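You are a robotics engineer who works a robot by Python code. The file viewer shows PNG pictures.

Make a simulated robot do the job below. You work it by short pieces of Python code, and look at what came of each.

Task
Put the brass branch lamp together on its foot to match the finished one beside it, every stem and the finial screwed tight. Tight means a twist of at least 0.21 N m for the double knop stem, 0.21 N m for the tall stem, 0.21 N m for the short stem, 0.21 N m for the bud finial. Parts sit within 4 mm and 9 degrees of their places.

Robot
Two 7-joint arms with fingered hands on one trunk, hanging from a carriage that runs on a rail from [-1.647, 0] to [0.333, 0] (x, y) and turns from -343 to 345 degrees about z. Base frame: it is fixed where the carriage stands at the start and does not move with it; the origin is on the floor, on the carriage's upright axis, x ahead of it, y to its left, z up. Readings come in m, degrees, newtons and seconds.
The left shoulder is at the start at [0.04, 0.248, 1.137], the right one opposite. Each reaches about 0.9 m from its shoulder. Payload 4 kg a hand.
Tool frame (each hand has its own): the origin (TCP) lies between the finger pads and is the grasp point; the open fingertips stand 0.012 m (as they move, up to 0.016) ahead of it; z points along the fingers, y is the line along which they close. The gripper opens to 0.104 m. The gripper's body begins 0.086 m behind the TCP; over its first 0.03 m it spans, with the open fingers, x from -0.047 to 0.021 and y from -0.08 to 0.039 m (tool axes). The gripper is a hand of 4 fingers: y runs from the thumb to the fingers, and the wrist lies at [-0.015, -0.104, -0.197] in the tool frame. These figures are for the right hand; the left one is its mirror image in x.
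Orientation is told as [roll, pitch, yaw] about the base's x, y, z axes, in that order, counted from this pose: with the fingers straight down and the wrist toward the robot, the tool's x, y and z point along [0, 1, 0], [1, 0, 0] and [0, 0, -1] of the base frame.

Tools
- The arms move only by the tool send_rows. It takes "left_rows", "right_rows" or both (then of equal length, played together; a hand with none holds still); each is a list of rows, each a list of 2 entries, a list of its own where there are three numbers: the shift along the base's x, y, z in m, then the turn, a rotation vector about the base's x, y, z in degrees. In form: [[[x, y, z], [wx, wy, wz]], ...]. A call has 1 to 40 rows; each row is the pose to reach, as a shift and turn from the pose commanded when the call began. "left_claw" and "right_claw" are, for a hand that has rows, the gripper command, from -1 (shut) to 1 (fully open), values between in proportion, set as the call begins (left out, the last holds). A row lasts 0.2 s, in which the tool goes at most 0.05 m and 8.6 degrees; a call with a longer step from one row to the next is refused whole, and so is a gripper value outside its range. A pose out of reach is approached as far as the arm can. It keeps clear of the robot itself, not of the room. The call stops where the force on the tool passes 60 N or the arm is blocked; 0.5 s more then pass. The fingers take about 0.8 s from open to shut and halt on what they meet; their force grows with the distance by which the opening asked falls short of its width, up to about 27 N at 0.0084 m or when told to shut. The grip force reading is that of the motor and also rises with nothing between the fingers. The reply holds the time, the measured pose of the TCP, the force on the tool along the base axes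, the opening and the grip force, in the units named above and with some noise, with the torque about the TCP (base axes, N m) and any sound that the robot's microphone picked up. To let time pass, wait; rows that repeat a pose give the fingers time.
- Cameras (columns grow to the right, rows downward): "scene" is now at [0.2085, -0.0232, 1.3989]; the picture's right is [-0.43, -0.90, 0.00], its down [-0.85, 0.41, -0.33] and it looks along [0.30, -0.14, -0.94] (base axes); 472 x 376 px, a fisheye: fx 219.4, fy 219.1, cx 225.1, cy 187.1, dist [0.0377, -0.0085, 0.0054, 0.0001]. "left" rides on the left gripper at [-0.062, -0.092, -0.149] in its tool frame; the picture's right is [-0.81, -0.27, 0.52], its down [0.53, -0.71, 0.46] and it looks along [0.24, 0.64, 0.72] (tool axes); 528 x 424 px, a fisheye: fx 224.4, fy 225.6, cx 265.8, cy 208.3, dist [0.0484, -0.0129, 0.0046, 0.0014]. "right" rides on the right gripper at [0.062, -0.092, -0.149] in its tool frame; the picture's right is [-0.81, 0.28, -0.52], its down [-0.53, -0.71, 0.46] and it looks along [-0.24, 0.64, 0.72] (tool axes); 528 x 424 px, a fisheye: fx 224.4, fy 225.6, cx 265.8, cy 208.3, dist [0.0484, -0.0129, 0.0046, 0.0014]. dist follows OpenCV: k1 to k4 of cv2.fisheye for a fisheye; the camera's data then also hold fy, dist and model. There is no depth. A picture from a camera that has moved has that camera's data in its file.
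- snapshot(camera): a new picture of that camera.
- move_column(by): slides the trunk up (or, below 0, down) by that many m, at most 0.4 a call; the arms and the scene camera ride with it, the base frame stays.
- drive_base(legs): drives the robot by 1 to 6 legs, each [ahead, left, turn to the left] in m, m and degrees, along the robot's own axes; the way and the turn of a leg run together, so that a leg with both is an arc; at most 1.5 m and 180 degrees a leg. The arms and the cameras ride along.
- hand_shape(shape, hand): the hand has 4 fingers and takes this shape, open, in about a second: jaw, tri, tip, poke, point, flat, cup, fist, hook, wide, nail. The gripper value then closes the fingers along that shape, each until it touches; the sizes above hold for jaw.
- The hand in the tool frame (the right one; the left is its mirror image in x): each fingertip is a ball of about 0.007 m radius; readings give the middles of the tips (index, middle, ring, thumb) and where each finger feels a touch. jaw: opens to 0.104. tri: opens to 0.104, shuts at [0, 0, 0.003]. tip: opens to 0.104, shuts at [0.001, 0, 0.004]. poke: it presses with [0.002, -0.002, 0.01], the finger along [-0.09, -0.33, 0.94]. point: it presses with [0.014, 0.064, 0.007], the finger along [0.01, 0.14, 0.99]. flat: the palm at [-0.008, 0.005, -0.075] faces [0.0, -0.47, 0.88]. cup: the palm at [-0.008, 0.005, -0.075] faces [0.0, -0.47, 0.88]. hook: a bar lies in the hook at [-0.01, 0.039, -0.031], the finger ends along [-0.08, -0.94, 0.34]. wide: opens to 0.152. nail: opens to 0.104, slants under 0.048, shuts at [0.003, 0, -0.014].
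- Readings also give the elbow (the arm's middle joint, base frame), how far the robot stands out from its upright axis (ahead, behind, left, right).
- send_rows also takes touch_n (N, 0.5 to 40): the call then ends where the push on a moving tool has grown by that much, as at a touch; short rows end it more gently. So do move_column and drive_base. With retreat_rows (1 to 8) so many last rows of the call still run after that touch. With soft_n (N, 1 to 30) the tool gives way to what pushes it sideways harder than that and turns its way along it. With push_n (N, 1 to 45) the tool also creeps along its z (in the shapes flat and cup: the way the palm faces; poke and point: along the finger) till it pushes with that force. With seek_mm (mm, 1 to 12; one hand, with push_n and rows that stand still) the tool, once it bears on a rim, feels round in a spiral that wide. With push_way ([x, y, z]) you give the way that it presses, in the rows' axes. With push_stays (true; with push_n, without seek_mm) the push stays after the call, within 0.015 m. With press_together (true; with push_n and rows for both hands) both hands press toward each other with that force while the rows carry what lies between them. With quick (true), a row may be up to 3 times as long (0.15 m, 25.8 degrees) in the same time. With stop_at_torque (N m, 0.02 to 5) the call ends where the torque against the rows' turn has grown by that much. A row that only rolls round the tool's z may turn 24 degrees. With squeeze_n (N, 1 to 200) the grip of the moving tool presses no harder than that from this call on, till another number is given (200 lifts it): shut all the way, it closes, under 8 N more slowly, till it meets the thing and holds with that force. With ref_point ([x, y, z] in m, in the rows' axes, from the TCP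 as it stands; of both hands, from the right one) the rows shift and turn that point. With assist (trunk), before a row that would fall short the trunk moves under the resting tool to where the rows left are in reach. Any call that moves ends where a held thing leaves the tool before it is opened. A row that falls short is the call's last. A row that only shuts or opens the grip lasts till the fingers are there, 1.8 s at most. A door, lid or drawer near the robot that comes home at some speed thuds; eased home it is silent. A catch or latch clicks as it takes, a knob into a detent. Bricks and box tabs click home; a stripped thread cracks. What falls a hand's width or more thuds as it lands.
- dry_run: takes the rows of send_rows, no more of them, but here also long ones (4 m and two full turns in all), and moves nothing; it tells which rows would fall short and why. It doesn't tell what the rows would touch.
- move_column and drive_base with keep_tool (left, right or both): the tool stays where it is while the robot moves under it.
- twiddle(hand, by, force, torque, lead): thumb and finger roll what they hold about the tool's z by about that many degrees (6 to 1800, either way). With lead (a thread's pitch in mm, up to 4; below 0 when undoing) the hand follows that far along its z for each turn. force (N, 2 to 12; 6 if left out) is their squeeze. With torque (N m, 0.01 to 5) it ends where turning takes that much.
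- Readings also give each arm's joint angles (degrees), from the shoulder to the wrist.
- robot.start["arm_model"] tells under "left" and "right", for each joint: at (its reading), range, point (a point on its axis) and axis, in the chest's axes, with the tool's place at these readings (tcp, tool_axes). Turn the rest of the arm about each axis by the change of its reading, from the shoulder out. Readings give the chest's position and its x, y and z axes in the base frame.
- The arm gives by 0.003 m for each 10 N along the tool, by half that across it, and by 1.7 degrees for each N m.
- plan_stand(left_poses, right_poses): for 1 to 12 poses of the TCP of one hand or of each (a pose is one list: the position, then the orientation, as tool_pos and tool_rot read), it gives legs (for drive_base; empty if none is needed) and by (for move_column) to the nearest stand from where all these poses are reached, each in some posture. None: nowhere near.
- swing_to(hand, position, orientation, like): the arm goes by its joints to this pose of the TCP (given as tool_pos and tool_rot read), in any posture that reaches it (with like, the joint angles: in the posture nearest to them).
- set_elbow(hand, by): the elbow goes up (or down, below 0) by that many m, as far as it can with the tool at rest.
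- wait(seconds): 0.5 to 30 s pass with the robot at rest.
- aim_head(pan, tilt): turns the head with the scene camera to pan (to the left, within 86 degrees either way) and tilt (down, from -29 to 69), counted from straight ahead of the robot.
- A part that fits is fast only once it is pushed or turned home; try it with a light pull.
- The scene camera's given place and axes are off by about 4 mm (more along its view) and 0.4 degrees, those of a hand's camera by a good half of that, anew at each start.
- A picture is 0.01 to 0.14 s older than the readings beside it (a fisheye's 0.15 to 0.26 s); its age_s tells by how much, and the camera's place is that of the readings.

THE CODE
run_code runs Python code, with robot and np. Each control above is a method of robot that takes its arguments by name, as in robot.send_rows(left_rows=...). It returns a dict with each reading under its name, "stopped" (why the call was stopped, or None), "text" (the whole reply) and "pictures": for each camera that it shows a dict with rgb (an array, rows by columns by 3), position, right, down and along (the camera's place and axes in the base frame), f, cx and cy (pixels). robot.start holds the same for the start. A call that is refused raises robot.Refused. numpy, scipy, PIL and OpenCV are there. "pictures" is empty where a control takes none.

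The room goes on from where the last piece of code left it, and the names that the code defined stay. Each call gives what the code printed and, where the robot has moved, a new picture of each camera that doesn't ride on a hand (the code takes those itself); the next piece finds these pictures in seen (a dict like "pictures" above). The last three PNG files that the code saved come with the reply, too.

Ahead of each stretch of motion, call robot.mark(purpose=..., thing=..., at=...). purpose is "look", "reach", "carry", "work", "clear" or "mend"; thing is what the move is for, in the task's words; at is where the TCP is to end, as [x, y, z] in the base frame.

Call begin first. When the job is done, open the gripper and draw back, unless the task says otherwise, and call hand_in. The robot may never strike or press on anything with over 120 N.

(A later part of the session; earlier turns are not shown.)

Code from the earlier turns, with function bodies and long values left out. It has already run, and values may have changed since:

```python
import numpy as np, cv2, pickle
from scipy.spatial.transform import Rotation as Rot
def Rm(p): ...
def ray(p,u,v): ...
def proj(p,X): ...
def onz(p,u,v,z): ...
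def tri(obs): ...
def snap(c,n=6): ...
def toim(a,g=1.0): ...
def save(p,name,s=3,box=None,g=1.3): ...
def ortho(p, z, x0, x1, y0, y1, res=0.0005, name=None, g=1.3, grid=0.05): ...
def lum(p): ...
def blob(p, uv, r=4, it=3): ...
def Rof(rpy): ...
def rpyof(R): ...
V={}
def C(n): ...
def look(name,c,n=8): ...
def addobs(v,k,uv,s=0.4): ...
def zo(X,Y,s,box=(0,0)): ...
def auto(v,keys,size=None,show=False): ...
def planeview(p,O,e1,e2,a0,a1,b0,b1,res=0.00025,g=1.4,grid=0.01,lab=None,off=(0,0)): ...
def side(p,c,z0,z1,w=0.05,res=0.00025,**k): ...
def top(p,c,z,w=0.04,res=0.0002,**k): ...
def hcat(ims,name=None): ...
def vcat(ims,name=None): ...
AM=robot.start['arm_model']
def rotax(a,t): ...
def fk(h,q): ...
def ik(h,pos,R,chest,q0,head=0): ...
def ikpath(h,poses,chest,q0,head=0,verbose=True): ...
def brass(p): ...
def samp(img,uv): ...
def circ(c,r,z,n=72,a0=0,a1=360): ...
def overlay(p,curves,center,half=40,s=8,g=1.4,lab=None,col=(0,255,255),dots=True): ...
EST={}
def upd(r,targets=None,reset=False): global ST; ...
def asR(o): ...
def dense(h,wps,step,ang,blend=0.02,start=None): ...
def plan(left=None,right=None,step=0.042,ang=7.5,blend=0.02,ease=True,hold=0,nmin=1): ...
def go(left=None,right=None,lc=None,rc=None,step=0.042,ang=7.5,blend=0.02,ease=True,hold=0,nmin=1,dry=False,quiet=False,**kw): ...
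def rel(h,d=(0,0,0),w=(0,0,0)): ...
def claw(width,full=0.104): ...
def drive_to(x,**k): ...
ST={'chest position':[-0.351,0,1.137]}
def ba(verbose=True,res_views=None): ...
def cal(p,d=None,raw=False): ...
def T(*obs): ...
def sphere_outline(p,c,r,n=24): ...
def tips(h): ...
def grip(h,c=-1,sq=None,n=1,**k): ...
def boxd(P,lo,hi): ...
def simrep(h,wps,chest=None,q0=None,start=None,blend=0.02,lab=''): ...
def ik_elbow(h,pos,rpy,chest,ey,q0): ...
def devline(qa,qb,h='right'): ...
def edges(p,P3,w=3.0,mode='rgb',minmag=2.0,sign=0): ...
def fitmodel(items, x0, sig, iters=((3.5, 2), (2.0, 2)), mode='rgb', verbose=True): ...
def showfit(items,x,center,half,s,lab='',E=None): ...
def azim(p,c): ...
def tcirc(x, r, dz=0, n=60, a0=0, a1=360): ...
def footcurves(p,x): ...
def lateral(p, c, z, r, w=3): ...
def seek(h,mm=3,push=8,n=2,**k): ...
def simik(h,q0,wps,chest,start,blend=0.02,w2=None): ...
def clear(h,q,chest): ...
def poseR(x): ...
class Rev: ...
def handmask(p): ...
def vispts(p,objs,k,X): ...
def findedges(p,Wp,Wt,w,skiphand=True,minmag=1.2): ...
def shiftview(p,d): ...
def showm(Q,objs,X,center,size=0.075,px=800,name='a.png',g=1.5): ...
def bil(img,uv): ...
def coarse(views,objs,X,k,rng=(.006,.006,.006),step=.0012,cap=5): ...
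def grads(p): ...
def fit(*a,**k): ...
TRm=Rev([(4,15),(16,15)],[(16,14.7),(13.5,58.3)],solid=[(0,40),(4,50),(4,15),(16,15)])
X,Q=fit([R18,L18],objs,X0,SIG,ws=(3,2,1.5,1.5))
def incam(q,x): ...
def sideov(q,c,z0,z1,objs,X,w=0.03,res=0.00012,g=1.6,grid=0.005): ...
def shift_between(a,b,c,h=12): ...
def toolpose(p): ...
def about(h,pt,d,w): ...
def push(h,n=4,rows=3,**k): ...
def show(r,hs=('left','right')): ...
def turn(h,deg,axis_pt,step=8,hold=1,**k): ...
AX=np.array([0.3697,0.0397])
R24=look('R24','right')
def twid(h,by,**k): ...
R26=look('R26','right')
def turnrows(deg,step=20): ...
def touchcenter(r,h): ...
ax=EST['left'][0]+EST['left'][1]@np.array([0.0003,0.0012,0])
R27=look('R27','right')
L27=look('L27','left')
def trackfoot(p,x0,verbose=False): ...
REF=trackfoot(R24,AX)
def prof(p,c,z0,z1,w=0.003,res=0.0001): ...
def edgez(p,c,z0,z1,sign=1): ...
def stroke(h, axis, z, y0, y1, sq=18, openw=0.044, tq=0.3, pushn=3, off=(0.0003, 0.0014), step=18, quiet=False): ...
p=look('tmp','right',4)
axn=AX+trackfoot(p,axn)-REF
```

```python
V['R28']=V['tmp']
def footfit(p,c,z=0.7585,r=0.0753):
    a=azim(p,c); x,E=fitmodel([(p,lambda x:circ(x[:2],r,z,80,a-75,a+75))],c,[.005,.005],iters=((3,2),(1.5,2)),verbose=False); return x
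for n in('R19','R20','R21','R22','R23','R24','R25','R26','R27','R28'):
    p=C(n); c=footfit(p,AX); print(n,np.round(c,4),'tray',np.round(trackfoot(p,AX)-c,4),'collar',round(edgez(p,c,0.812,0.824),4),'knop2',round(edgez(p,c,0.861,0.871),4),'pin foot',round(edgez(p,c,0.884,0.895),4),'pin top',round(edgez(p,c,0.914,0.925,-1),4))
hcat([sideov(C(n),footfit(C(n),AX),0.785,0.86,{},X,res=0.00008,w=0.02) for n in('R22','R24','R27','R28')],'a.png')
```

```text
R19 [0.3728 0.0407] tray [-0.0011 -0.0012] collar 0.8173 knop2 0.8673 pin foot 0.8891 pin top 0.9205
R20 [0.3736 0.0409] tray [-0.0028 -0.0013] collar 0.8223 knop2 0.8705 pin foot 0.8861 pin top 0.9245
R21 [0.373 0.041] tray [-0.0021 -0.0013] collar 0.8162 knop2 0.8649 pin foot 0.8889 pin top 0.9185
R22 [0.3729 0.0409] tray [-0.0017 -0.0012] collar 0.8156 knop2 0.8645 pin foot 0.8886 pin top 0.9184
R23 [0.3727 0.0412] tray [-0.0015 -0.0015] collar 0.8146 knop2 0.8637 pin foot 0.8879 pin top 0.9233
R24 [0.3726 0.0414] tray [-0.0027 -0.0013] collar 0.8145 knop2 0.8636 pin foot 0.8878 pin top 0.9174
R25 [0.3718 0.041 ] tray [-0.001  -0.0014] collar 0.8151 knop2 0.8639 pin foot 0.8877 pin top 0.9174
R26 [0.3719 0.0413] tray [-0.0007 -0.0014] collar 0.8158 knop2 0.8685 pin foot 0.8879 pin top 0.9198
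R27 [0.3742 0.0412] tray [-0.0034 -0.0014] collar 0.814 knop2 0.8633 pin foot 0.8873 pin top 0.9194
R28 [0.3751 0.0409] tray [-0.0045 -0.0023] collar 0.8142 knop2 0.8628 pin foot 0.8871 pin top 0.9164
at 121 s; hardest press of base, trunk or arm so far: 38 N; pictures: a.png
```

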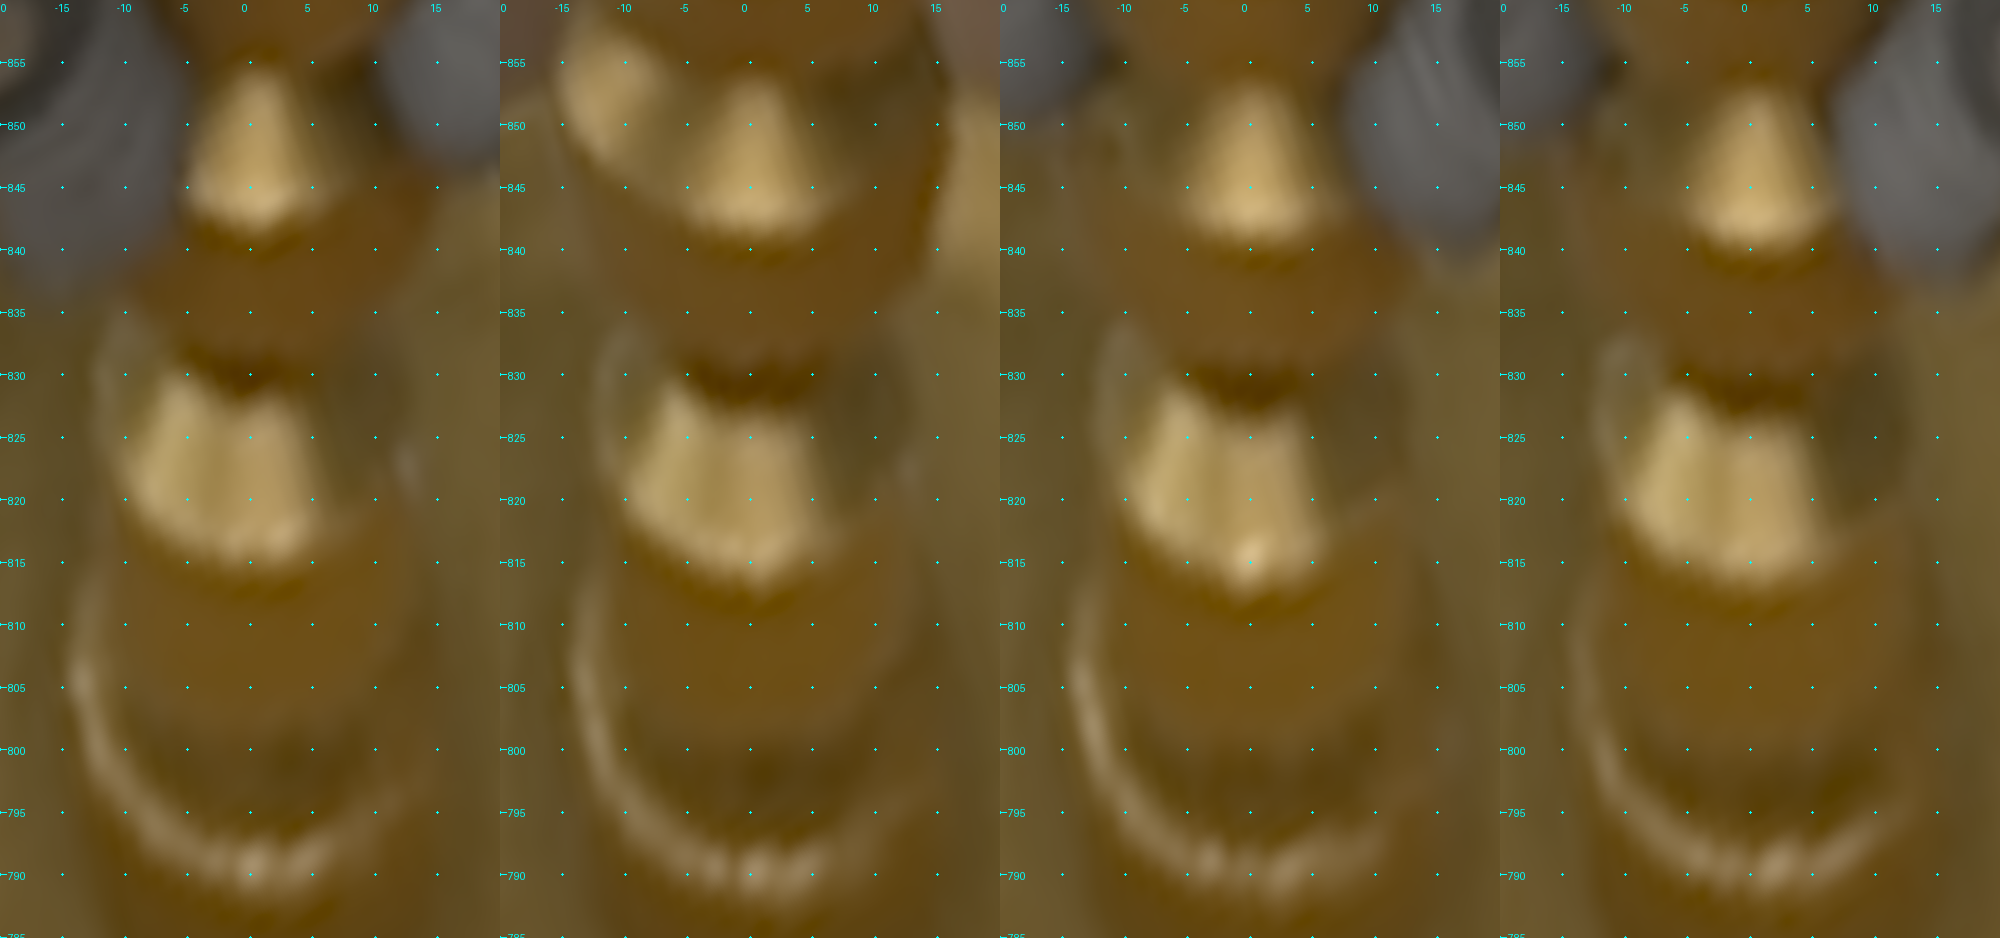

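```python
ch=np.array(ST['chest position']); print(ch,ST['stands out'])
for xb,dz in((-0.2,0),(-0.15,0),(-0.12,0),(-0.12,0.04),(-0.08,0.04),(-0.05,0.06)):
    d=np.array([xb-ch[0],0,dz]); ch2=ch+d
    out={}
    for h in('right','left'):
        q0=np.array(ST[h+'_joint angles']); p,R,_,_=fk(h,q0)
        out[h]=simik(h,q0,[(p+ch-d,R)],ch,(p+ch,R))[-1][0]
    print(xb,dz,'right clr',np.round(clear('right',out['right'],ch2),3),'elbow',np.round(fk('right',out['right'])[2][3]+ch2,3),np.round(out['right']))
    res=[]
    for sg in(-1,1):
        q=out['left'].copy(); y=-76; ok=True
        while ok and abs(y)<260:
            y+=sg*6; p,R,_,_=fk('left',q)
            q=simik('left',q,[([0.371,0.04,0.865],[0,0,y])],ch2,(p+ch2,R))[-1][0]
            rg=np.array(AM['left']['range']); ok=(np.minimum(q-rg[:,0],rg[:,1]-q).min()>4) and q[3]>25
        res.append((y-sg*6,np.round(q).tolist()))
    print('    left range',res)
```

```text
[-0.2676 -0.0005  1.367 ] [0.686, 0.094, 0.337, 0.381]
-0.2 0 right clr [0.018 0.15  0.13 ] elbow [-0.083 -0.327  1.06 ] [ 10.  17. -40. 100.  -3. -66.  39.]
    left range [(-112, [59.0, -3.0, -64.0, 15.0, 93.0, -78.0, -111.0]), (80, [45.0, -19.0, -37.0, 29.0, -16.0, -97.0, 123.0])]
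-0.15 0 right clr [0.007 0.147 0.13 ] elbow [-0.07  -0.342  1.057] [  3.  20. -41. 108.  -7. -67.  42.]
    left range [(-142, [58.0, -2.0, -73.0, 25.0, 91.0, -90.0, -127.0]), (92, [35.0, -19.0, -29.0, 44.0, -25.0, -108.0, 129.0])]
-0.12 0 right clr [0.003 0.148 0.13 ] elbow [-0.062 -0.35   1.058] [ -1.  22. -42. 112.  -9. -68.  44.]
    left range [(-184, [60.0, -9.0, -85.0, 24.0, 84.0, -101.0, -156.0]), (92, [27.0, -19.0, -29.0, 55.0, -31.0, -111.0, 127.0])]
-0.12 0.04 right clr [0.029 0.178 0.13 ] elbow [-0.066 -0.344  1.096] [ -2.  21. -42. 106. -11. -62.  45.]
    left range [(-148, [55.0, -3.0, -76.0, 25.0, 90.0, -88.0, -132.0]), (86, [25.0, -20.0, -26.0, 49.0, -35.0, -102.0, 124.0])]
-0.08 0.04 right clr [0.018 0.178 0.13 ] elbow [-0.055 -0.355  1.099] [ -7.  23. -43. 111. -15. -62.  48.]
    left range [(-214, [57.0, -6.0, -97.0, 39.0, 77.0, -100.0, -170.0]), (86, [16.0, -20.0, -26.0, 61.0, -42.0, -105.0, 121.0])]
-0.05 0.06 right clr [0.015 0.178 0.13 ] elbow [-0.048 -0.358  1.122] [-11.  23. -44. 111. -20. -60.  51.]
    left range [(-220, [55.0, -3.0, -100.0, 47.0, 75.0, -98.0, -168.0]), (74, [6.0, -19.0, -27.0, 69.0, -49.0, -98.0, 111.0])]
at 121 s; hardest press of base, trunk or arm so far: 38 N; pictures: none, as the robot has not moved
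```

```python
def stroke(h,axis,z,y0,y1,sq=18,openw=0.044,tq=0.3,pushn=3,off=(0.0003,0.0014),step=21,soft=None,nclose=3):
    off=np.array([off[0],off[1],0]); p0,R0_=EST[h]; ya=rpyof(R0_)[2]; ya+=360*np.round((y1-ya)/360) if abs(ya-y1)>300 else 0
    Rt=Rof([0,0,y0]); pt=np.array([axis[0],axis[1],z])-Rt@off
    n=max(1,int(np.ceil(abs(y0-ya)/step)))
    tilt=Rot.from_matrix(Rof([0,0,ya])@R0_.T); rows=[[[0,0,0],[0,0,0]],[[0,0,float(z-p0[2])],list(map(float,tilt.as_rotvec(degrees=True)))]]
    for i in range(1,n+1):
        w=(Rot.from_rotvec([0,0,(y0-ya)*i/n],degrees=True)*tilt).as_rotvec(degrees=True); d=(pt-p0)*i/n; d[2]=z-p0[2]
        rows.append([list(map(float,d)),list(map(float,w))])
    r=robot.send_rows(**{h+'_rows':rows,h+'_claw':claw(openw)}); upd(r,{h:(pt,Rt)}); t1=r['clock']
    print('   back: t',t1,'tcp-err',np.round((np.array(r[h+'_tool_pos'])-pt)*1e3,1),r[h+'_tool_rot'])
    if r['stopped'] or 'short' in r['text'] or 'out of reach' in r['text']: show(r,(h,)); return r
    n=int(np.ceil(abs(y1-y0)/step)); rows=[[[0,0,0],[0,0,0]]]*nclose+[[[0,0,0],[0,0,(y1-y0)*(i+1)/n]] for i in range(n)]; rows.append(rows[-1])
    kw={'soft_n':soft} if soft else {}
    r=robot.send_rows(**{h+'_rows':rows,h+'_claw':-1},ref_point=[float(x) for x in Rt@off],squeeze_n=sq,push_n=pushn,stop_at_torque=tq,**kw)
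    upd(r); EST[h]=(np.array(r[h+'_tool_pos']),Rof(r[h+'_tool_rot'])); show(r,(h,)); return r
def meas(zr=(0.878,0.895)):
    p=look('tmp','right',4); c=footfit(p,AX); print('   foot',np.round(c,4),'collar',round(edgez(p,c,0.806,0.822),4),'pin foot',round(edgez(p,c,*zr),4)); return p
AX=np.array([0.370,0.0402])
try:
    r=stroke('left',AX,0.8665,48,-76,soft=3)
except robot.Refused as ex: print('refused',ex)
_=meas()
```

```text
back: t 124.2 tcp-err [ 0.5 -0.6 -1.5] [-0.1, 0.1, 47.8]
t 128.3 stopped: None chest [-0.2677, -0.0006, 1.3673]
  left [0.3694, 0.0401, 0.8655] [0.4, 0.0, -76.1] F [-6.2, 0.1, 5.6] T [0.02, -0.04, 0.04] w 0.0227 g 7.4 tri q [55.2, 6.4, -63.9, 32.3, 90.2, -52.6, -69.8] elb [0.0473, 0.2526, 1.1902]
  > left_touch: [[-0.0074, 0.0136, 0.0063], [0.0062, 0.0142, 0.0077], -, [-0.0016, -0.0156, 0.0036]]
  > left joints allow a turn about the tool's z of: [0.0, -130.0]
   foot [0.3714 0.043 ] collar 0.8125 pin foot 0.8853
at 128 s; hardest press of base, trunk or arm so far: 38 N; pictures: scene
```

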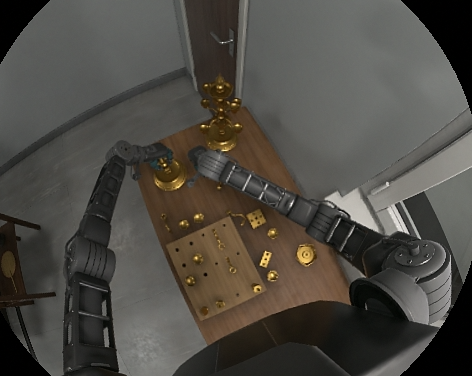

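```python
def eased(total,step):
    n=max(2,int(np.ceil(abs(total)/step+1.0))); w=np.ones(n); w[0]=w[-1]=.5; return total*np.cumsum(w)/w.sum()
def windback(h,axis,z,y0,openw=0.046,off=(0.0003,0.0014),step=21,ya=None):
    off=np.array([off[0],off[1],0]); p0,R0_=EST[h]; y_=rpyof(R0_)[2]; ya=y_ if ya is None else y_+360*np.round((ya-y_)/360)
    Rt=Rof([0,0,y0]); pt=np.array([axis[0],axis[1],z])-Rt@off
    tilt=Rot.from_matrix(Rof([0,0,ya])@R0_.T); rows=[[[0,0,0],[0,0,0]],[[0,0,float(z-p0[2])],list(map(float,tilt.as_rotvec(degrees=True)))]]
    for a in eased(y0-ya,step):
        w=(Rot.from_rotvec([0,0,a],degrees=True)*tilt).as_rotvec(degrees=True); d=(pt-p0)*a/(y0-ya); d[2]=z-p0[2]
        rows.append([list(map(float,d)),list(map(float,w))])
    r=robot.send_rows(**{h+'_rows':rows,h+'_claw':claw(openw)}); upd(r,{h:(pt,Rt)})
    if r['stopped'] or 'short' in r['text'] or 'out of reach' in r['text']: show(r,(h,))
    return r
def turnin(h,axis,deg,sq=18,tq=0.3,pushn=3,off=(0.0003,0.0014),step=14,soft=3,nclose=3,hold=1):
    off=np.array([off[0],off[1],0]); p0,R0_=EST[h]; d=np.array([axis[0],axis[1],p0[2]])-(p0+R0_@off); d[2]=0; d=[float(x) for x in d]
    rows=[[d,[0,0,0]]]*nclose+[[d,[0,0,float(a)]] for a in eased(deg,step)]; rows+=[rows[-1]]*hold
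    kw={'soft_n':soft} if soft else {}
    r=robot.send_rows(**{h+'_rows':rows,h+'_claw':-1},ref_point=[float(x) for x in R0_@off],squeeze_n=sq,push_n=pushn,stop_at_torque=tq,**kw)
    upd(r); EST[h]=(np.array(r[h+'_tool_pos']),Rof(r[h+'_tool_rot'])); show(r,(h,)); return r
FB=AX-np.array([0.3726,0.0412])-[0.0003,0.0005]; FB=np.array([0.3697,0.0397])-np.array([0.3726,0.0414])
def meas(zr=(0.878,0.895)):
    p=look('tmp','right',4); c=footfit(p,AX-FB); z=edgez(p,c,*zr); print('   axis',np.round(c+FB,4),'collar',round(edgez(p,c,0.806,0.822),4),'pin foot',round(z,4)); return c+FB,z,p
windback('left',[0.369,0.041],0.865,48)
AX,zp,p=meas(); sideov(p,AX,0.77,0.95,{},X,res=0.00015,w=0.04).save('a.png')
r=turnin('left',AX,-120)
windback('left',AX,0.8645,48)
AX,zp,p=meas()
```

```text
axis [0.3703 0.0405] collar 0.813 pin foot 0.8861
t 135.7 stopped: None chest [-0.2672, -0.0014, 1.3674]
  left [0.3705, 0.0401, 0.8658] [0.0, 0.0, -72.2] F [-1.7, -1.8, 2.9] T [-0.03, 0.0, 0.02] w 0.0221 g 5.0 tri q [55.0, 8.6, -67.3, 36.1, 91.0, -49.4, -63.7] elb [0.0465, 0.2663, 1.1908]
  > left_touch: [[-0.0066, 0.0139, 0.0062], [0.0055, 0.0135, 0.0081], -, [-0.0009, -0.015, 0.0024]]
  > left joints allow a turn about the tool's z of: [10.0, -130.0]
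   axis [0.3693 0.0396] collar 0.8118 pin foot 0.8851
at 139 s; hardest press of base, trunk or arm so far: 38 N; pictures: scene, a.png
```

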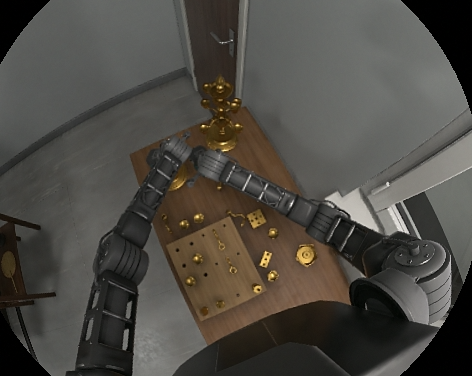

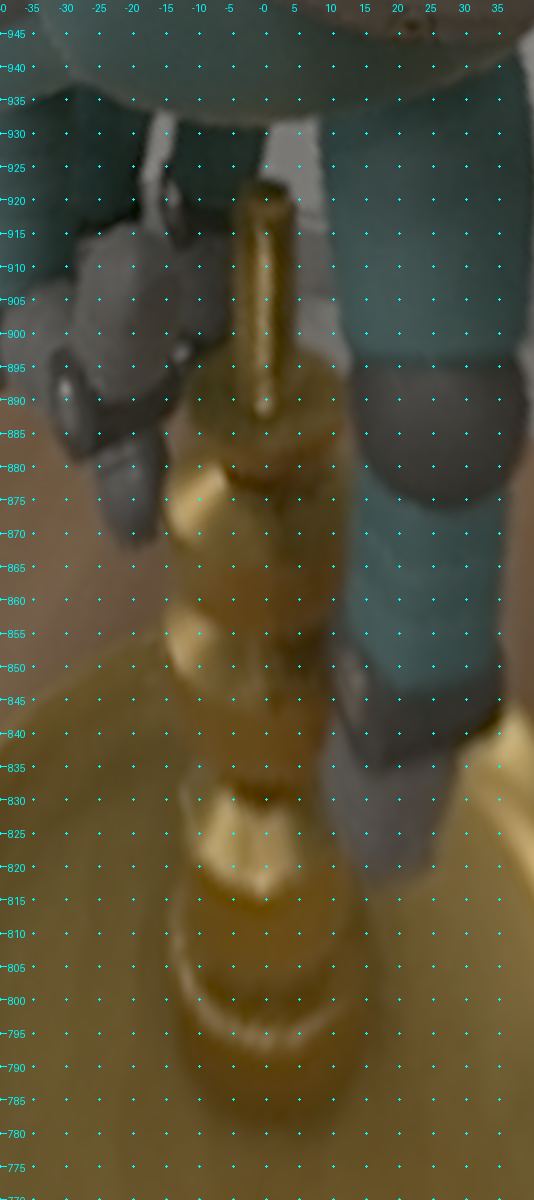

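```python
go(left=[rel('left',[0,0,0.003])],quiet=True)
for i in range(4):
    r=turnin('left',AX,-120)
    if r['stopped']: break
    windback('left',AX,0.8675-0.0007*(i+1),48)
    AX,zp,p=meas()
sideov(look('tmp','right',4),AX,0.77,0.95,{},X,res=0.00015,w=0.04).save('a.png')
```

```text
t 142.9 stopped: None chest [-0.2682, -0.0009, 1.3675]
  left [0.3696, 0.0415, 0.8659] [0.4, -0.4, -71.9] F [2.4, -0.5, 2.8] T [-0.25, -0.08, 0.0] w 0.0218 g 17.7 tri q [55.7, 9.9, -70.7, 37.8, 93.8, -47.6, -62.9] elb [0.0475, 0.2725, 1.1922]
  > left_touch: [[-0.0069, 0.0138, 0.0048], [0.0061, 0.0142, 0.0102], -, [0.0009, -0.0147, -0.0019]]
  > left joints allow a turn about the tool's z of: [10.0, -20.0]
   axis [0.3703 0.0401] collar 0.8132 pin foot 0.8854
t 149.6 stopped: None chest [-0.2685, -0.001, 1.3671]
  left [0.371, 0.0406, 0.8654] [0.2, -0.2, -72.0] F [0.2, -1.5, 3.2] T [-0.04, 0.02, 0.01] w 0.0219 g 6.5 tri q [56.2, 9.4, -71.6, 36.9, 94.8, -47.7, -63.2] elb [0.0505, 0.2712, 1.1942]
  > left_touch: [[-0.0088, 0.0137, 0.007], [0.0067, 0.0133, 0.0068], -, [-0.0003, -0.0155, 0.0018]]
  > left joints allow a turn about the tool's z of: [10.0, -20.0]
   axis [0.3695 0.0399] collar 0.8108 pin foot 0.8847
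t 157.4 stopped: None chest [-0.2666, -0.0002, 1.3689]
  left [0.37, 0.0417, 0.8643] [0.2, -0.3, -71.7] F [3.1, 1.7, 3.1] T [-0.17, -0.14, 0.04] w 0.0229 g 17.8 tri q [55.7, 9.4, -71.1, 36.6, 94.8, -47.4, -63.8] elb [0.046, 0.2717, 1.1954]
  > left_touch: [[-0.0064, 0.0161, 0.0044], [0.0054, 0.0149, 0.0093], -, [-0.0009, -0.0143, 0.0001]]
  > left joints allow a turn about the tool's z of: [10.0, -20.0]
   axis [0.3695 0.0403] collar 0.8115 pin foot 0.884
t 166.1 stopped: None chest [-0.267, 0.0007, 1.3679]
  left [0.3691, 0.0412, 0.8642] [0.3, -0.1, -72.0] F [2.0, 2.4, 4.5] T [0.02, -0.03, 0.04] w 0.0258 g 4.7 tri q [56.3, 9.7, -73.1, 37.1, 96.0, -46.9, -63.4] elb [0.0496, 0.2729, 1.1953]
  > left_touch: [[-0.0066, 0.0162, 0.0074], [0.0072, 0.015, 0.0067], -, [-0.0009, -0.0128, 0.0037]]
  > left joints allow a turn about the tool's z of: [10.0, -20.0]
   axis [0.3691 0.0402] collar 0.8098 pin foot 0.8836
at 170 s; hardest press of base, trunk or arm so far: 38 N; pictures: scene, a.png
```

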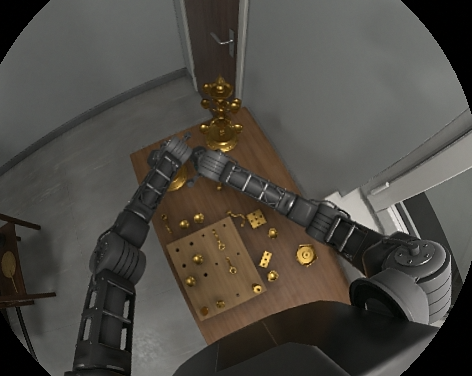

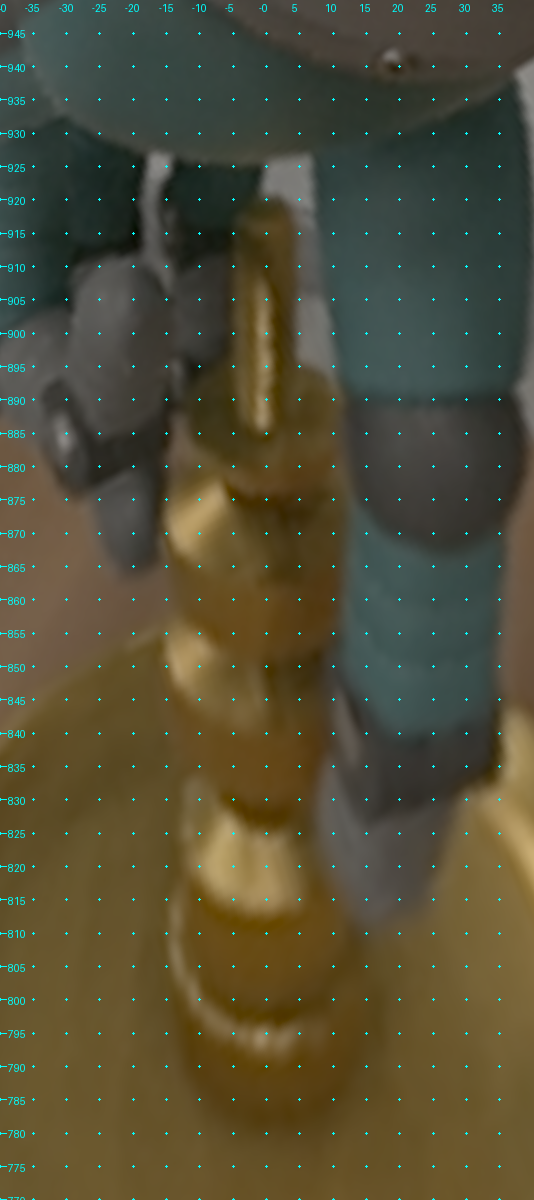

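```python
def turnin(h,axis,deg,sq=20,tq=0.12,off=(0.0003,0.0014),step=14,soft=3,nclose=3,hold=1,lead=0.0015,z=None):
    off=np.array([off[0],off[1],0]); p0,R0_=EST[h]; d=np.array([axis[0],axis[1],p0[2]])-(p0+R0_@off); d[2]=0 if z is None else z-p0[2]; d=[float(x) for x in d]
    rows=[[d,[0,0,0]]]*nclose+[[[d[0],d[1],d[2]+float(a)/360*lead],[0,0,float(a)]] for a in eased(deg,step)]; rows+=[rows[-1]]*hold
    kw={'soft_n':soft} if soft else {}
    r=robot.send_rows(**{h+'_rows':rows,h+'_claw':-1},ref_point=[float(x) for x in R0_@off],squeeze_n=sq,stop_at_torque=tq,**kw)
    upd(r); EST[h]=(np.array(r[h+'_tool_pos']),Rof(r[h+'_tool_rot'])); show(r,(h,)); return r
zg=0.8665
for i in range(4):
    r=turnin('left',AX,-120,z=zg,soft=None,tq=0.13)
    if r['stopped']: break
    zg-=0.0005
    windback('left',AX,zg,48)
    AX,zp,p=meas()
sideov(look('tmp','right',4),AX,0.77,0.95,{},X,res=0.00015,w=0.04).save('a.png')
```

```text
t 173.3 stopped: None chest [-0.2675, -0.0005, 1.3669]
  left [0.3678, 0.0413, 0.8648] [0.1, -0.2, -71.9] F [4.0, 0.8, 0.6] T [-0.15, -0.08, 0.09] w 0.0207 g 20.1 tri q [57.3, 10.4, -75.9, 37.8, 99.1, -46.2, -63.2] elb [0.0494, 0.276, 1.1984]
  > left_touch: [[-0.007, 0.0157, 0.0017], [0.0063, 0.0159, 0.01], -, [0.0006, -0.0129, -0.0014]]
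  > left joints allow a turn about the tool's z of: [10.0, -20.0]
   axis [0.3702 0.0401] collar 0.8109 pin foot 0.8831
t 181.7 stopped: None chest [-0.268, -0.0006, 1.3665]
  left [0.3692, 0.041, 0.8648] [0.0, 0.4, -72.1] F [1.8, -0.7, -0.2] T [-0.16, -0.12, 0.04] w 0.0213 g 20.3 tri q [57.8, 9.6, -76.2, 36.5, 99.0, -46.9, -63.3] elb [0.0521, 0.2707, 1.201]
  > left_touch: [[-0.0068, 0.0141, 0.0003], [0.0054, 0.0161, 0.01], -, [0.0002, -0.0141, -0.0014]]
  > left joints allow a turn about the tool's z of: [10.0, -20.0]
   axis [0.3703 0.0391] collar 0.8098 pin foot 0.8826
t 189.5 stopped: None chest [-0.2676, -0.0009, 1.3668]
  left [0.3684, 0.0406, 0.8643] [-0.1, 0.0, -72.0] F [-0.5, 0.1, -0.3] T [-0.09, -0.05, 0.03] w 0.022 g 20.2 tri q [58.4, 9.6, -78.6, 36.0, 102.2, -45.8, -64.1] elb [0.0551, 0.272, 1.2022]
  > left_touch: [[-0.0081, 0.0137, -0.0001], [0.006, 0.0148, 0.0071], -, [-0.0001, -0.0136, -0.0006]]
  > left joints allow a turn about the tool's z of: [10.0, -20.0]
   axis [0.3701 0.0396] collar 0.8087 pin foot 0.882
t 198.3 stopped: None chest [-0.267, -0.0008, 1.3671]
  left [0.3689, 0.0393, 0.8645] [0.0, -0.2, -72.5] F [-2.9, 0.2, 0.3] T [-0.1, -0.16, 0.09] w 0.0207 g 20.3 tri q [58.9, 9.6, -80.1, 35.8, 104.2, -45.5, -65.2] elb [0.0518, 0.2714, 1.2041]
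  > left_touch: [[-0.0069, 0.0127, 0.0001], [0.0059, 0.0142, 0.0078], -, [-0.0007, -0.0149, -0.0007]]
  > left joints allow a turn about the tool's z of: [10.0, -20.0]
   axis [0.3701 0.0408] collar 0.8081 pin foot 0.8817
at 202 s; hardest press of base, trunk or arm so far: 38 N; pictures: scene, a.png
```

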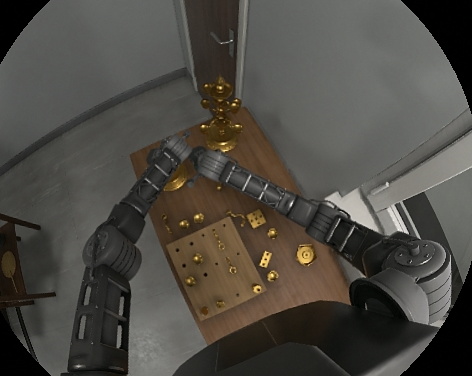

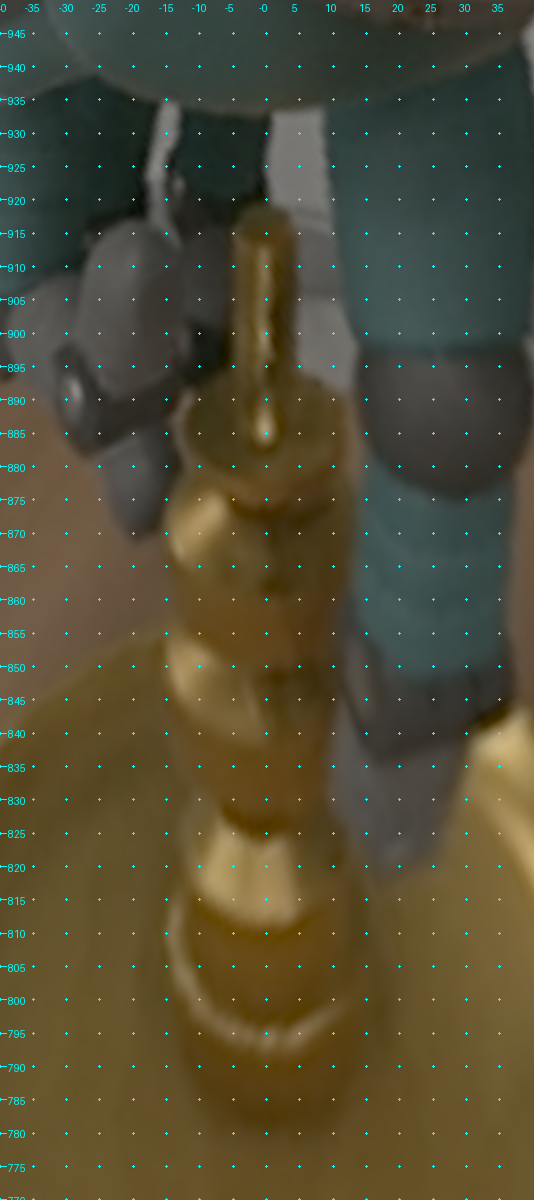

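```python
print(ST['left_joint angles'],ST['left_elbow'])
zg=0.8645
r=turnin('left',AX,-120,z=zg,soft=None,tq=0.13,step=12,hold=2)
if not r['stopped']:
    windback('left',AX,zg-0.0005,48); AX,zp,p=meas()
sideov(look('tmp','right',4),AX,0.77,0.95,{},X,res=0.00015,w=0.04).save('a.png')
```

```text
[57.0, -4.8, -83.3, 37.9, 24.0, -76.6, 105.7] [0.0454, 0.1882, 1.1966]
t 205.3 stopped: stopped in row 8 (left hand): the torque grew by the amount asked; the commanded pose is now the measured one chest [-0.2668, 0.0003, 1.3682]
  left [0.3702, 0.04, 0.8626] [0.4, -0.2, 8.2] F [0.8, -1.5, -0.8] T [0.18, -0.17, 0.15] w 0.0194 g 19.8 tri q [58.6, 11.9, -91.1, 60.7, 26.1, -57.0, 80.6] elb [0.0482, 0.2831, 1.1966]
  > left_touch: [[-0.0069, 0.0143, 0.001], [0.0066, 0.0132, 0.0097], -, [-0.0009, -0.0148, -0.0012]]
  > left joints allow a turn about the tool's z of: [40.0, -50.0]
  > stopped in row 8 (left hand): the torque grew by the amount asked; the commanded pose is now the measured one
at 205 s; hardest press of base, trunk or arm so far: 38 N; pictures: scene, a.png
```

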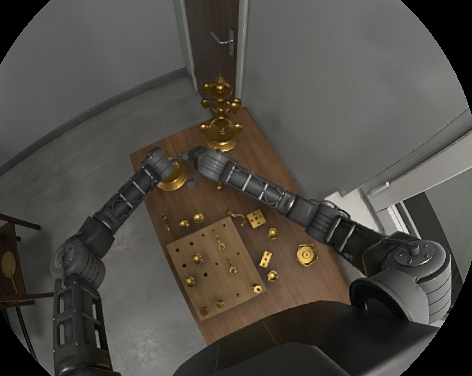

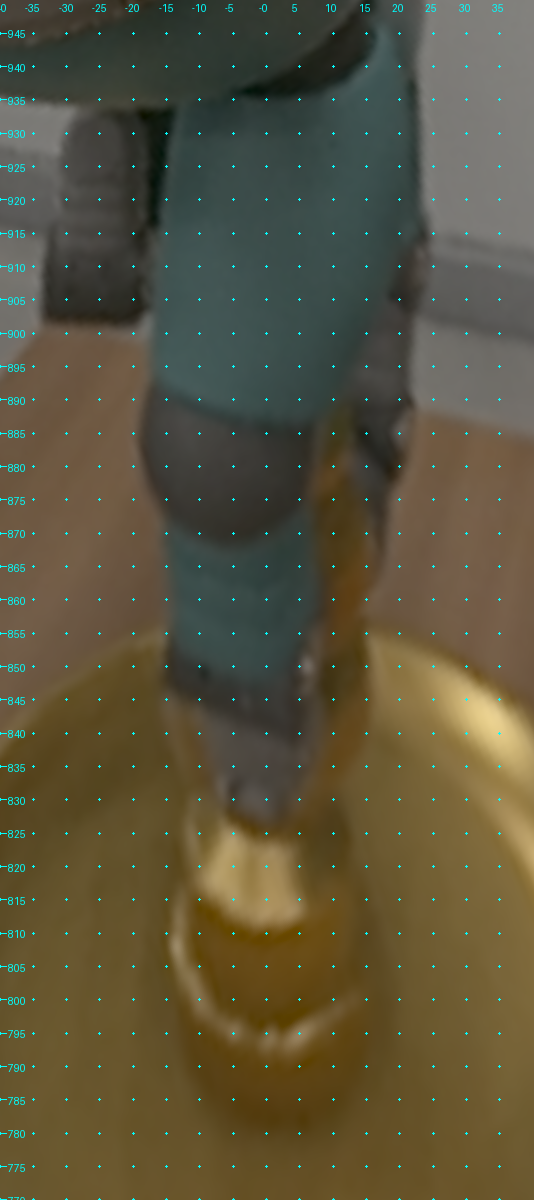

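```python
def tighten(h,axis,grow,maxdeg=60,step=2,push=6,sq=27):
    n=int(maxdeg/step); rows=[[[0,0,0],[0,0,-step*(i+1)]] for i in range(n)]
    ref=np.array([axis[0],axis[1],EST[h][0][2]])-EST[h][0]
    kw={'push_n':push} if push else {}
    r=robot.send_rows(**{h+'_rows':rows},ref_point=[float(x) for x in ref],squeeze_n=sq,stop_at_torque=grow,**kw)
    upd(r); EST[h]=(np.array(r[h+'_tool_pos']),Rof(r[h+'_tool_rot'])); show(r,(h,)); return r
r=tighten('left',AX,0.15)
```

```text
t 207.9 stopped: stopped in row 7 (left hand): the torque grew by the amount asked; the commanded pose is now the measured one chest [-0.267, 0.0002, 1.3681]
  left [0.3705, 0.0403, 0.8622] [0.7, -0.9, -0.6] F [-1.5, -1.9, -0.1] T [0.2, -0.35, 0.27] w 0.0185 g 27.3 tri q [58.7, 14.3, -91.6, 62.4, 26.8, -51.1, 73.3] elb [0.0486, 0.2959, 1.1979]
  > left_touch: [[-0.0072, 0.0131, 0.0018], [0.0047, 0.0143, 0.0098], -, [-0.0005, -0.0155, -0.0012]]
  > left joints allow a turn about the tool's z of: [30.0, -60.0]
  > stopped in row 7 (left hand): the torque grew by the amount asked; the commanded pose is now the measured one
at 208 s; hardest press of base, trunk or arm so far: 38 N; pictures: scene
```

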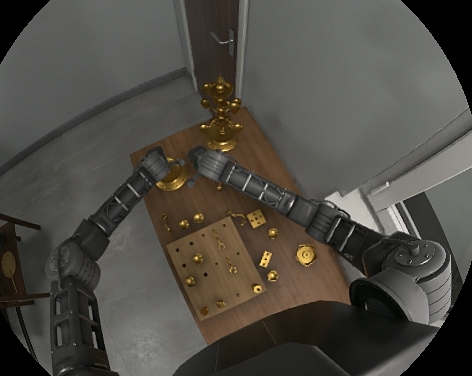

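```python
r=tighten('left',AX,0.09,maxdeg=9,step=1.5,push=4)
r=robot.wait(seconds=0.5); upd(r); show(r,('left',))
```

```text
t 209.3 stopped: stopped in row 3 (left hand): the torque grew by the amount asked; the commanded pose is now the measured one chest [-0.267, 0.0002, 1.3681]
  left [0.3706, 0.0403, 0.862] [0.9, -1.1, -3.7] F [-1.1, -1.4, 0.6] T [0.11, -0.26, 0.28] w 0.0186 g 27.2 tri q [58.7, 15.0, -91.7, 63.0, 26.9, -49.2, 70.8] elb [0.0479, 0.3012, 1.1993]
  > left_touch: [[-0.0071, 0.0133, 0.0022], [0.0054, 0.013, 0.0107], -, [0.0001, -0.0149, -0.0007]]
  > left joints allow a turn about the tool's z of: [30.0, -60.0]
  > stopped in row 3 (left hand): the torque grew by the amount asked; the commanded pose is now the measured one
t 209.8 stopped: None chest [-0.2671, 0.0002, 1.3681]
  left [0.3704, 0.04, 0.862] [0.8, -1.1, -3.7] F [-1.5, -1.2, 0.4] T [0.12, -0.31, 0.28] w 0.0185 g 27.1 tri q [58.7, 15.0, -91.7, 63.0, 27.0, -49.1, 70.7] elb [0.0479, 0.3012, 1.1993]
  > left_mean force: [-1.82, -0.95, 0.41]
  > left_touch: [[-0.0064, 0.0134, 0.0023], [0.0051, 0.013, 0.01], -, [0.0008, -0.0154, -0.0018]]
at 210 s; hardest press of base, trunk or arm so far: 38 N; pictures: scene
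```

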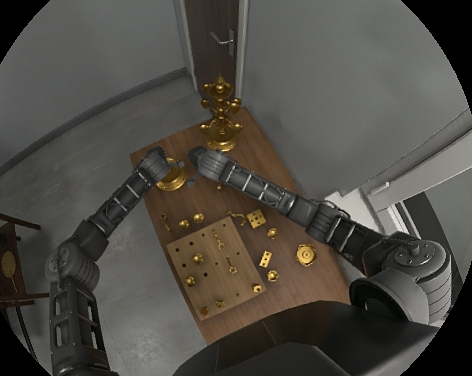

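```python
robot.mark(purpose="clear",thing="double knop stem",at=[0.34,0.07,0.96])
go(left=[(EST['left'][0]+[0,0,0.0005],[0,0,-4])],lc=claw(0.055),hold=1,quiet=True)
go(left=[([0.37,0.04,0.945],[0,0,-12]),([0.30,0.06,0.96],[0,0,-35])],hold=1,blend=0.02)
R30=look('R30','right'); L30=look('L30','left'); S30=look('S30','scene')
hcat([sideov(q,AX,0.77,0.95,{},X,res=0.00015,w=0.04) for q in(R30,L30)],'a.png'); print(azim(L30,AX))
robot.mark(purpose="reach",thing="square hub and tall stem",at=[0.038,-0.2,0.77])
drive_to(-0.55)
simrep('left',[([-0.194,-0.075,0.945],[0,0,-45]),([-0.194,-0.075,0.85],[0,0,-45])])
simrep('right',[([0.038,-0.2,0.84],[0,0,0]),([0.038,-0.2,0.77],[0,0,0])])
```

```text
t 212.6 stopped: None chest [-0.2658, -0.0008, 1.3647]
  left [0.3016, 0.0592, 0.9608] [-0.3, 0.1, -35.2] F [0.5, -0.3, 1.0] T [0.0, -0.02, -0.02] w 0.0551 g 0.1 tri q [68.7, 35.9, -94.5, 93.2, 49.0, -42.4, 38.0] elb [0.0332, 0.4134, 1.2605]
  > left joints allow a turn about the tool's z of: [110.0, -160.0]
172.91290387368403
t 215.1 stopped: None chest [-0.5542, -0.0003, 1.3663]
  left [0.0127, 0.0583, 0.9602] [-0.4, 0.2, -35.3] F [-0.4, -0.1, 0.0] T [0.0, -0.01, -0.03] w 0.0551 g 0.0 tri q [68.7, 35.9, -94.5, 93.2, 49.1, -42.5, 38.0] elb [-0.2513, 0.4115, 1.2644]
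  right [0.0052, -0.0788, 0.8715] [0.2, -0.6, 5.6] F [0.4, -0.1, 0.4] T [-0.07, 0.0, -0.01] w 0.0551 g 0.0 tri q [19.1, 13.2, -38.8, 87.0, 1.6, -62.3, 35.3] elb [-0.3874, -0.3025, 1.0702]
 left clr wall/table/lamp [0.344 0.088 0.477] end elbow [-0.278  0.342  1.163] q [  50.   22. -102.  102.   14.  -51.   61.] margin j4 30
 right clr wall/table/lamp [0.026 0.077 0.331] end elbow [-0.381 -0.328  1.08 ] q [ 20.  17. -34.  66.   6. -43.  33.] margin j2 36
at 215 s; hardest press of base, trunk or arm so far: 38 N; pictures: scene, a.png
```

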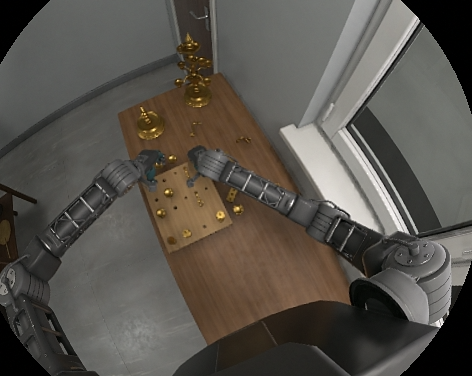

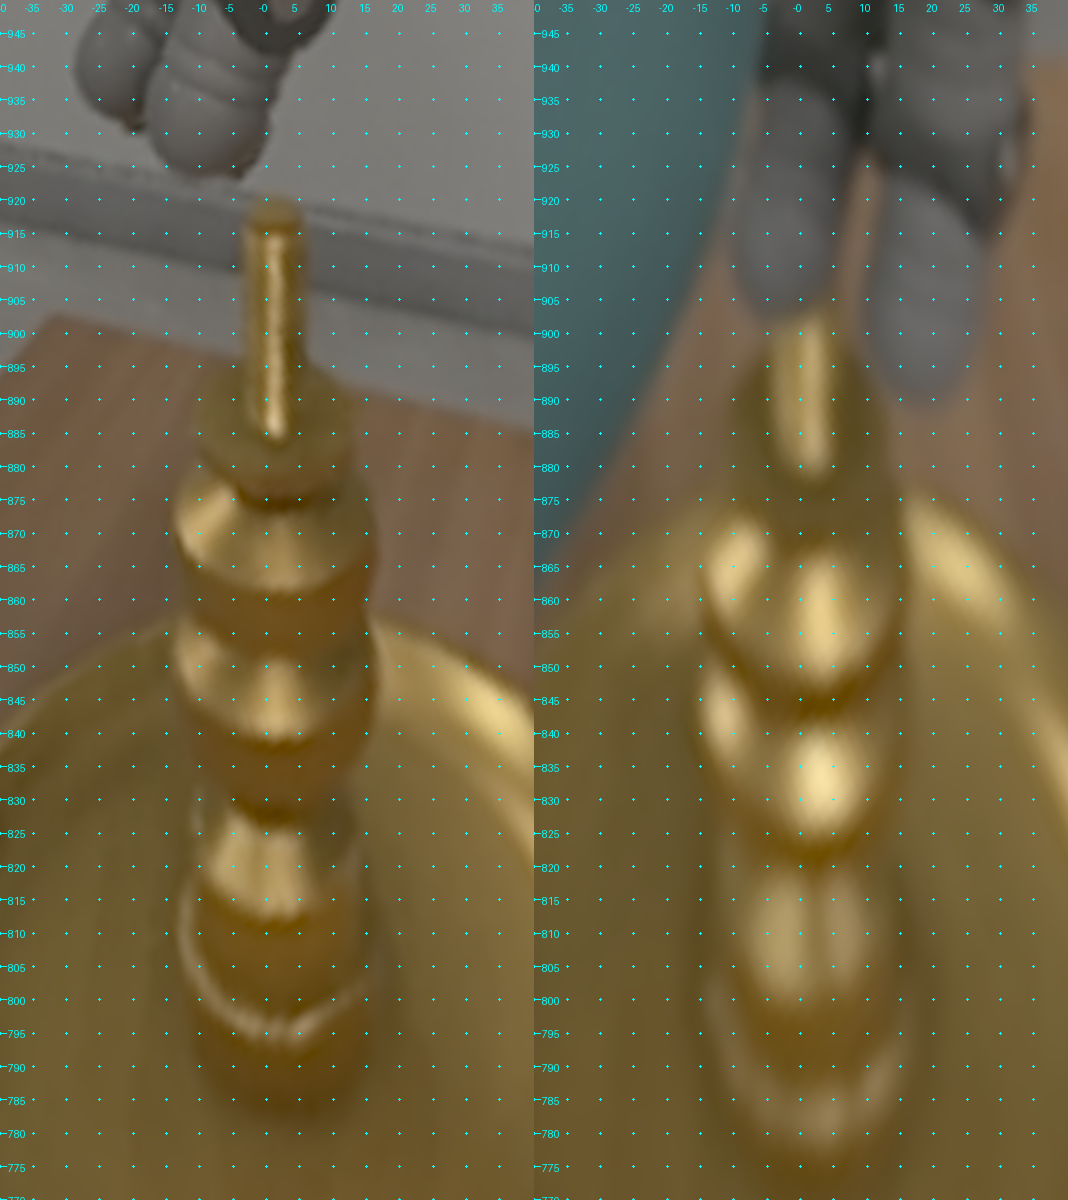

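```python
go(left=[([-0.13,-0.03,0.96],[0,0,-42]),([-0.1935,-0.075,0.93],[0,0,-45])],right=[([0.038,-0.2003,0.81],[0,0,0])],lc=claw(0.05),rc=claw(0.085),hold=2)
print(ST['stands out'])
R31=look('R31','right'); L31=look('L31','left'); S31=look('S31','scene')
save(R31,'a.png',2.5); save(L31,'b.png',2.5)
```

```text
t 217.3 stopped: None chest [-0.5546, -0.0004, 1.3664]
  left [-0.1935, -0.074, 0.9302] [-0.1, 0.0, -45.0] F [-1.4, 0.7, 0.9] T [0.0, 0.03, -0.03] w 0.0498 g 0.0 tri q [56.3, 25.3, -98.8, 113.3, 21.1, -59.7, 59.1] elb [-0.258, 0.3568, 1.1911]
  right [0.0396, -0.2022, 0.8111] [-0.1, 0.0, -0.1] F [-0.7, 0.1, 0.6] T [-0.03, 0.01, -0.01] w 0.0843 g 0.0 tri q [19.8, 19.3, -32.9, 74.0, 8.3, -49.2, 31.4] elb [-0.3837, -0.3407, 1.0815]
  > left_mean force: [-0.17, 0.15, 0.41]
  > right_mean force: [0.31, 0.26, -0.1]
  > left joints allow a turn about the tool's z of: [50.0, -80.0]
  > right joints allow a turn about the tool's z of: [90.0, -90.0]
[0.669, 0.094, 0.423, 0.419]
at 217 s; hardest press of base, trunk or arm so far: 38 N; pictures: scene, a.png, b.png
```

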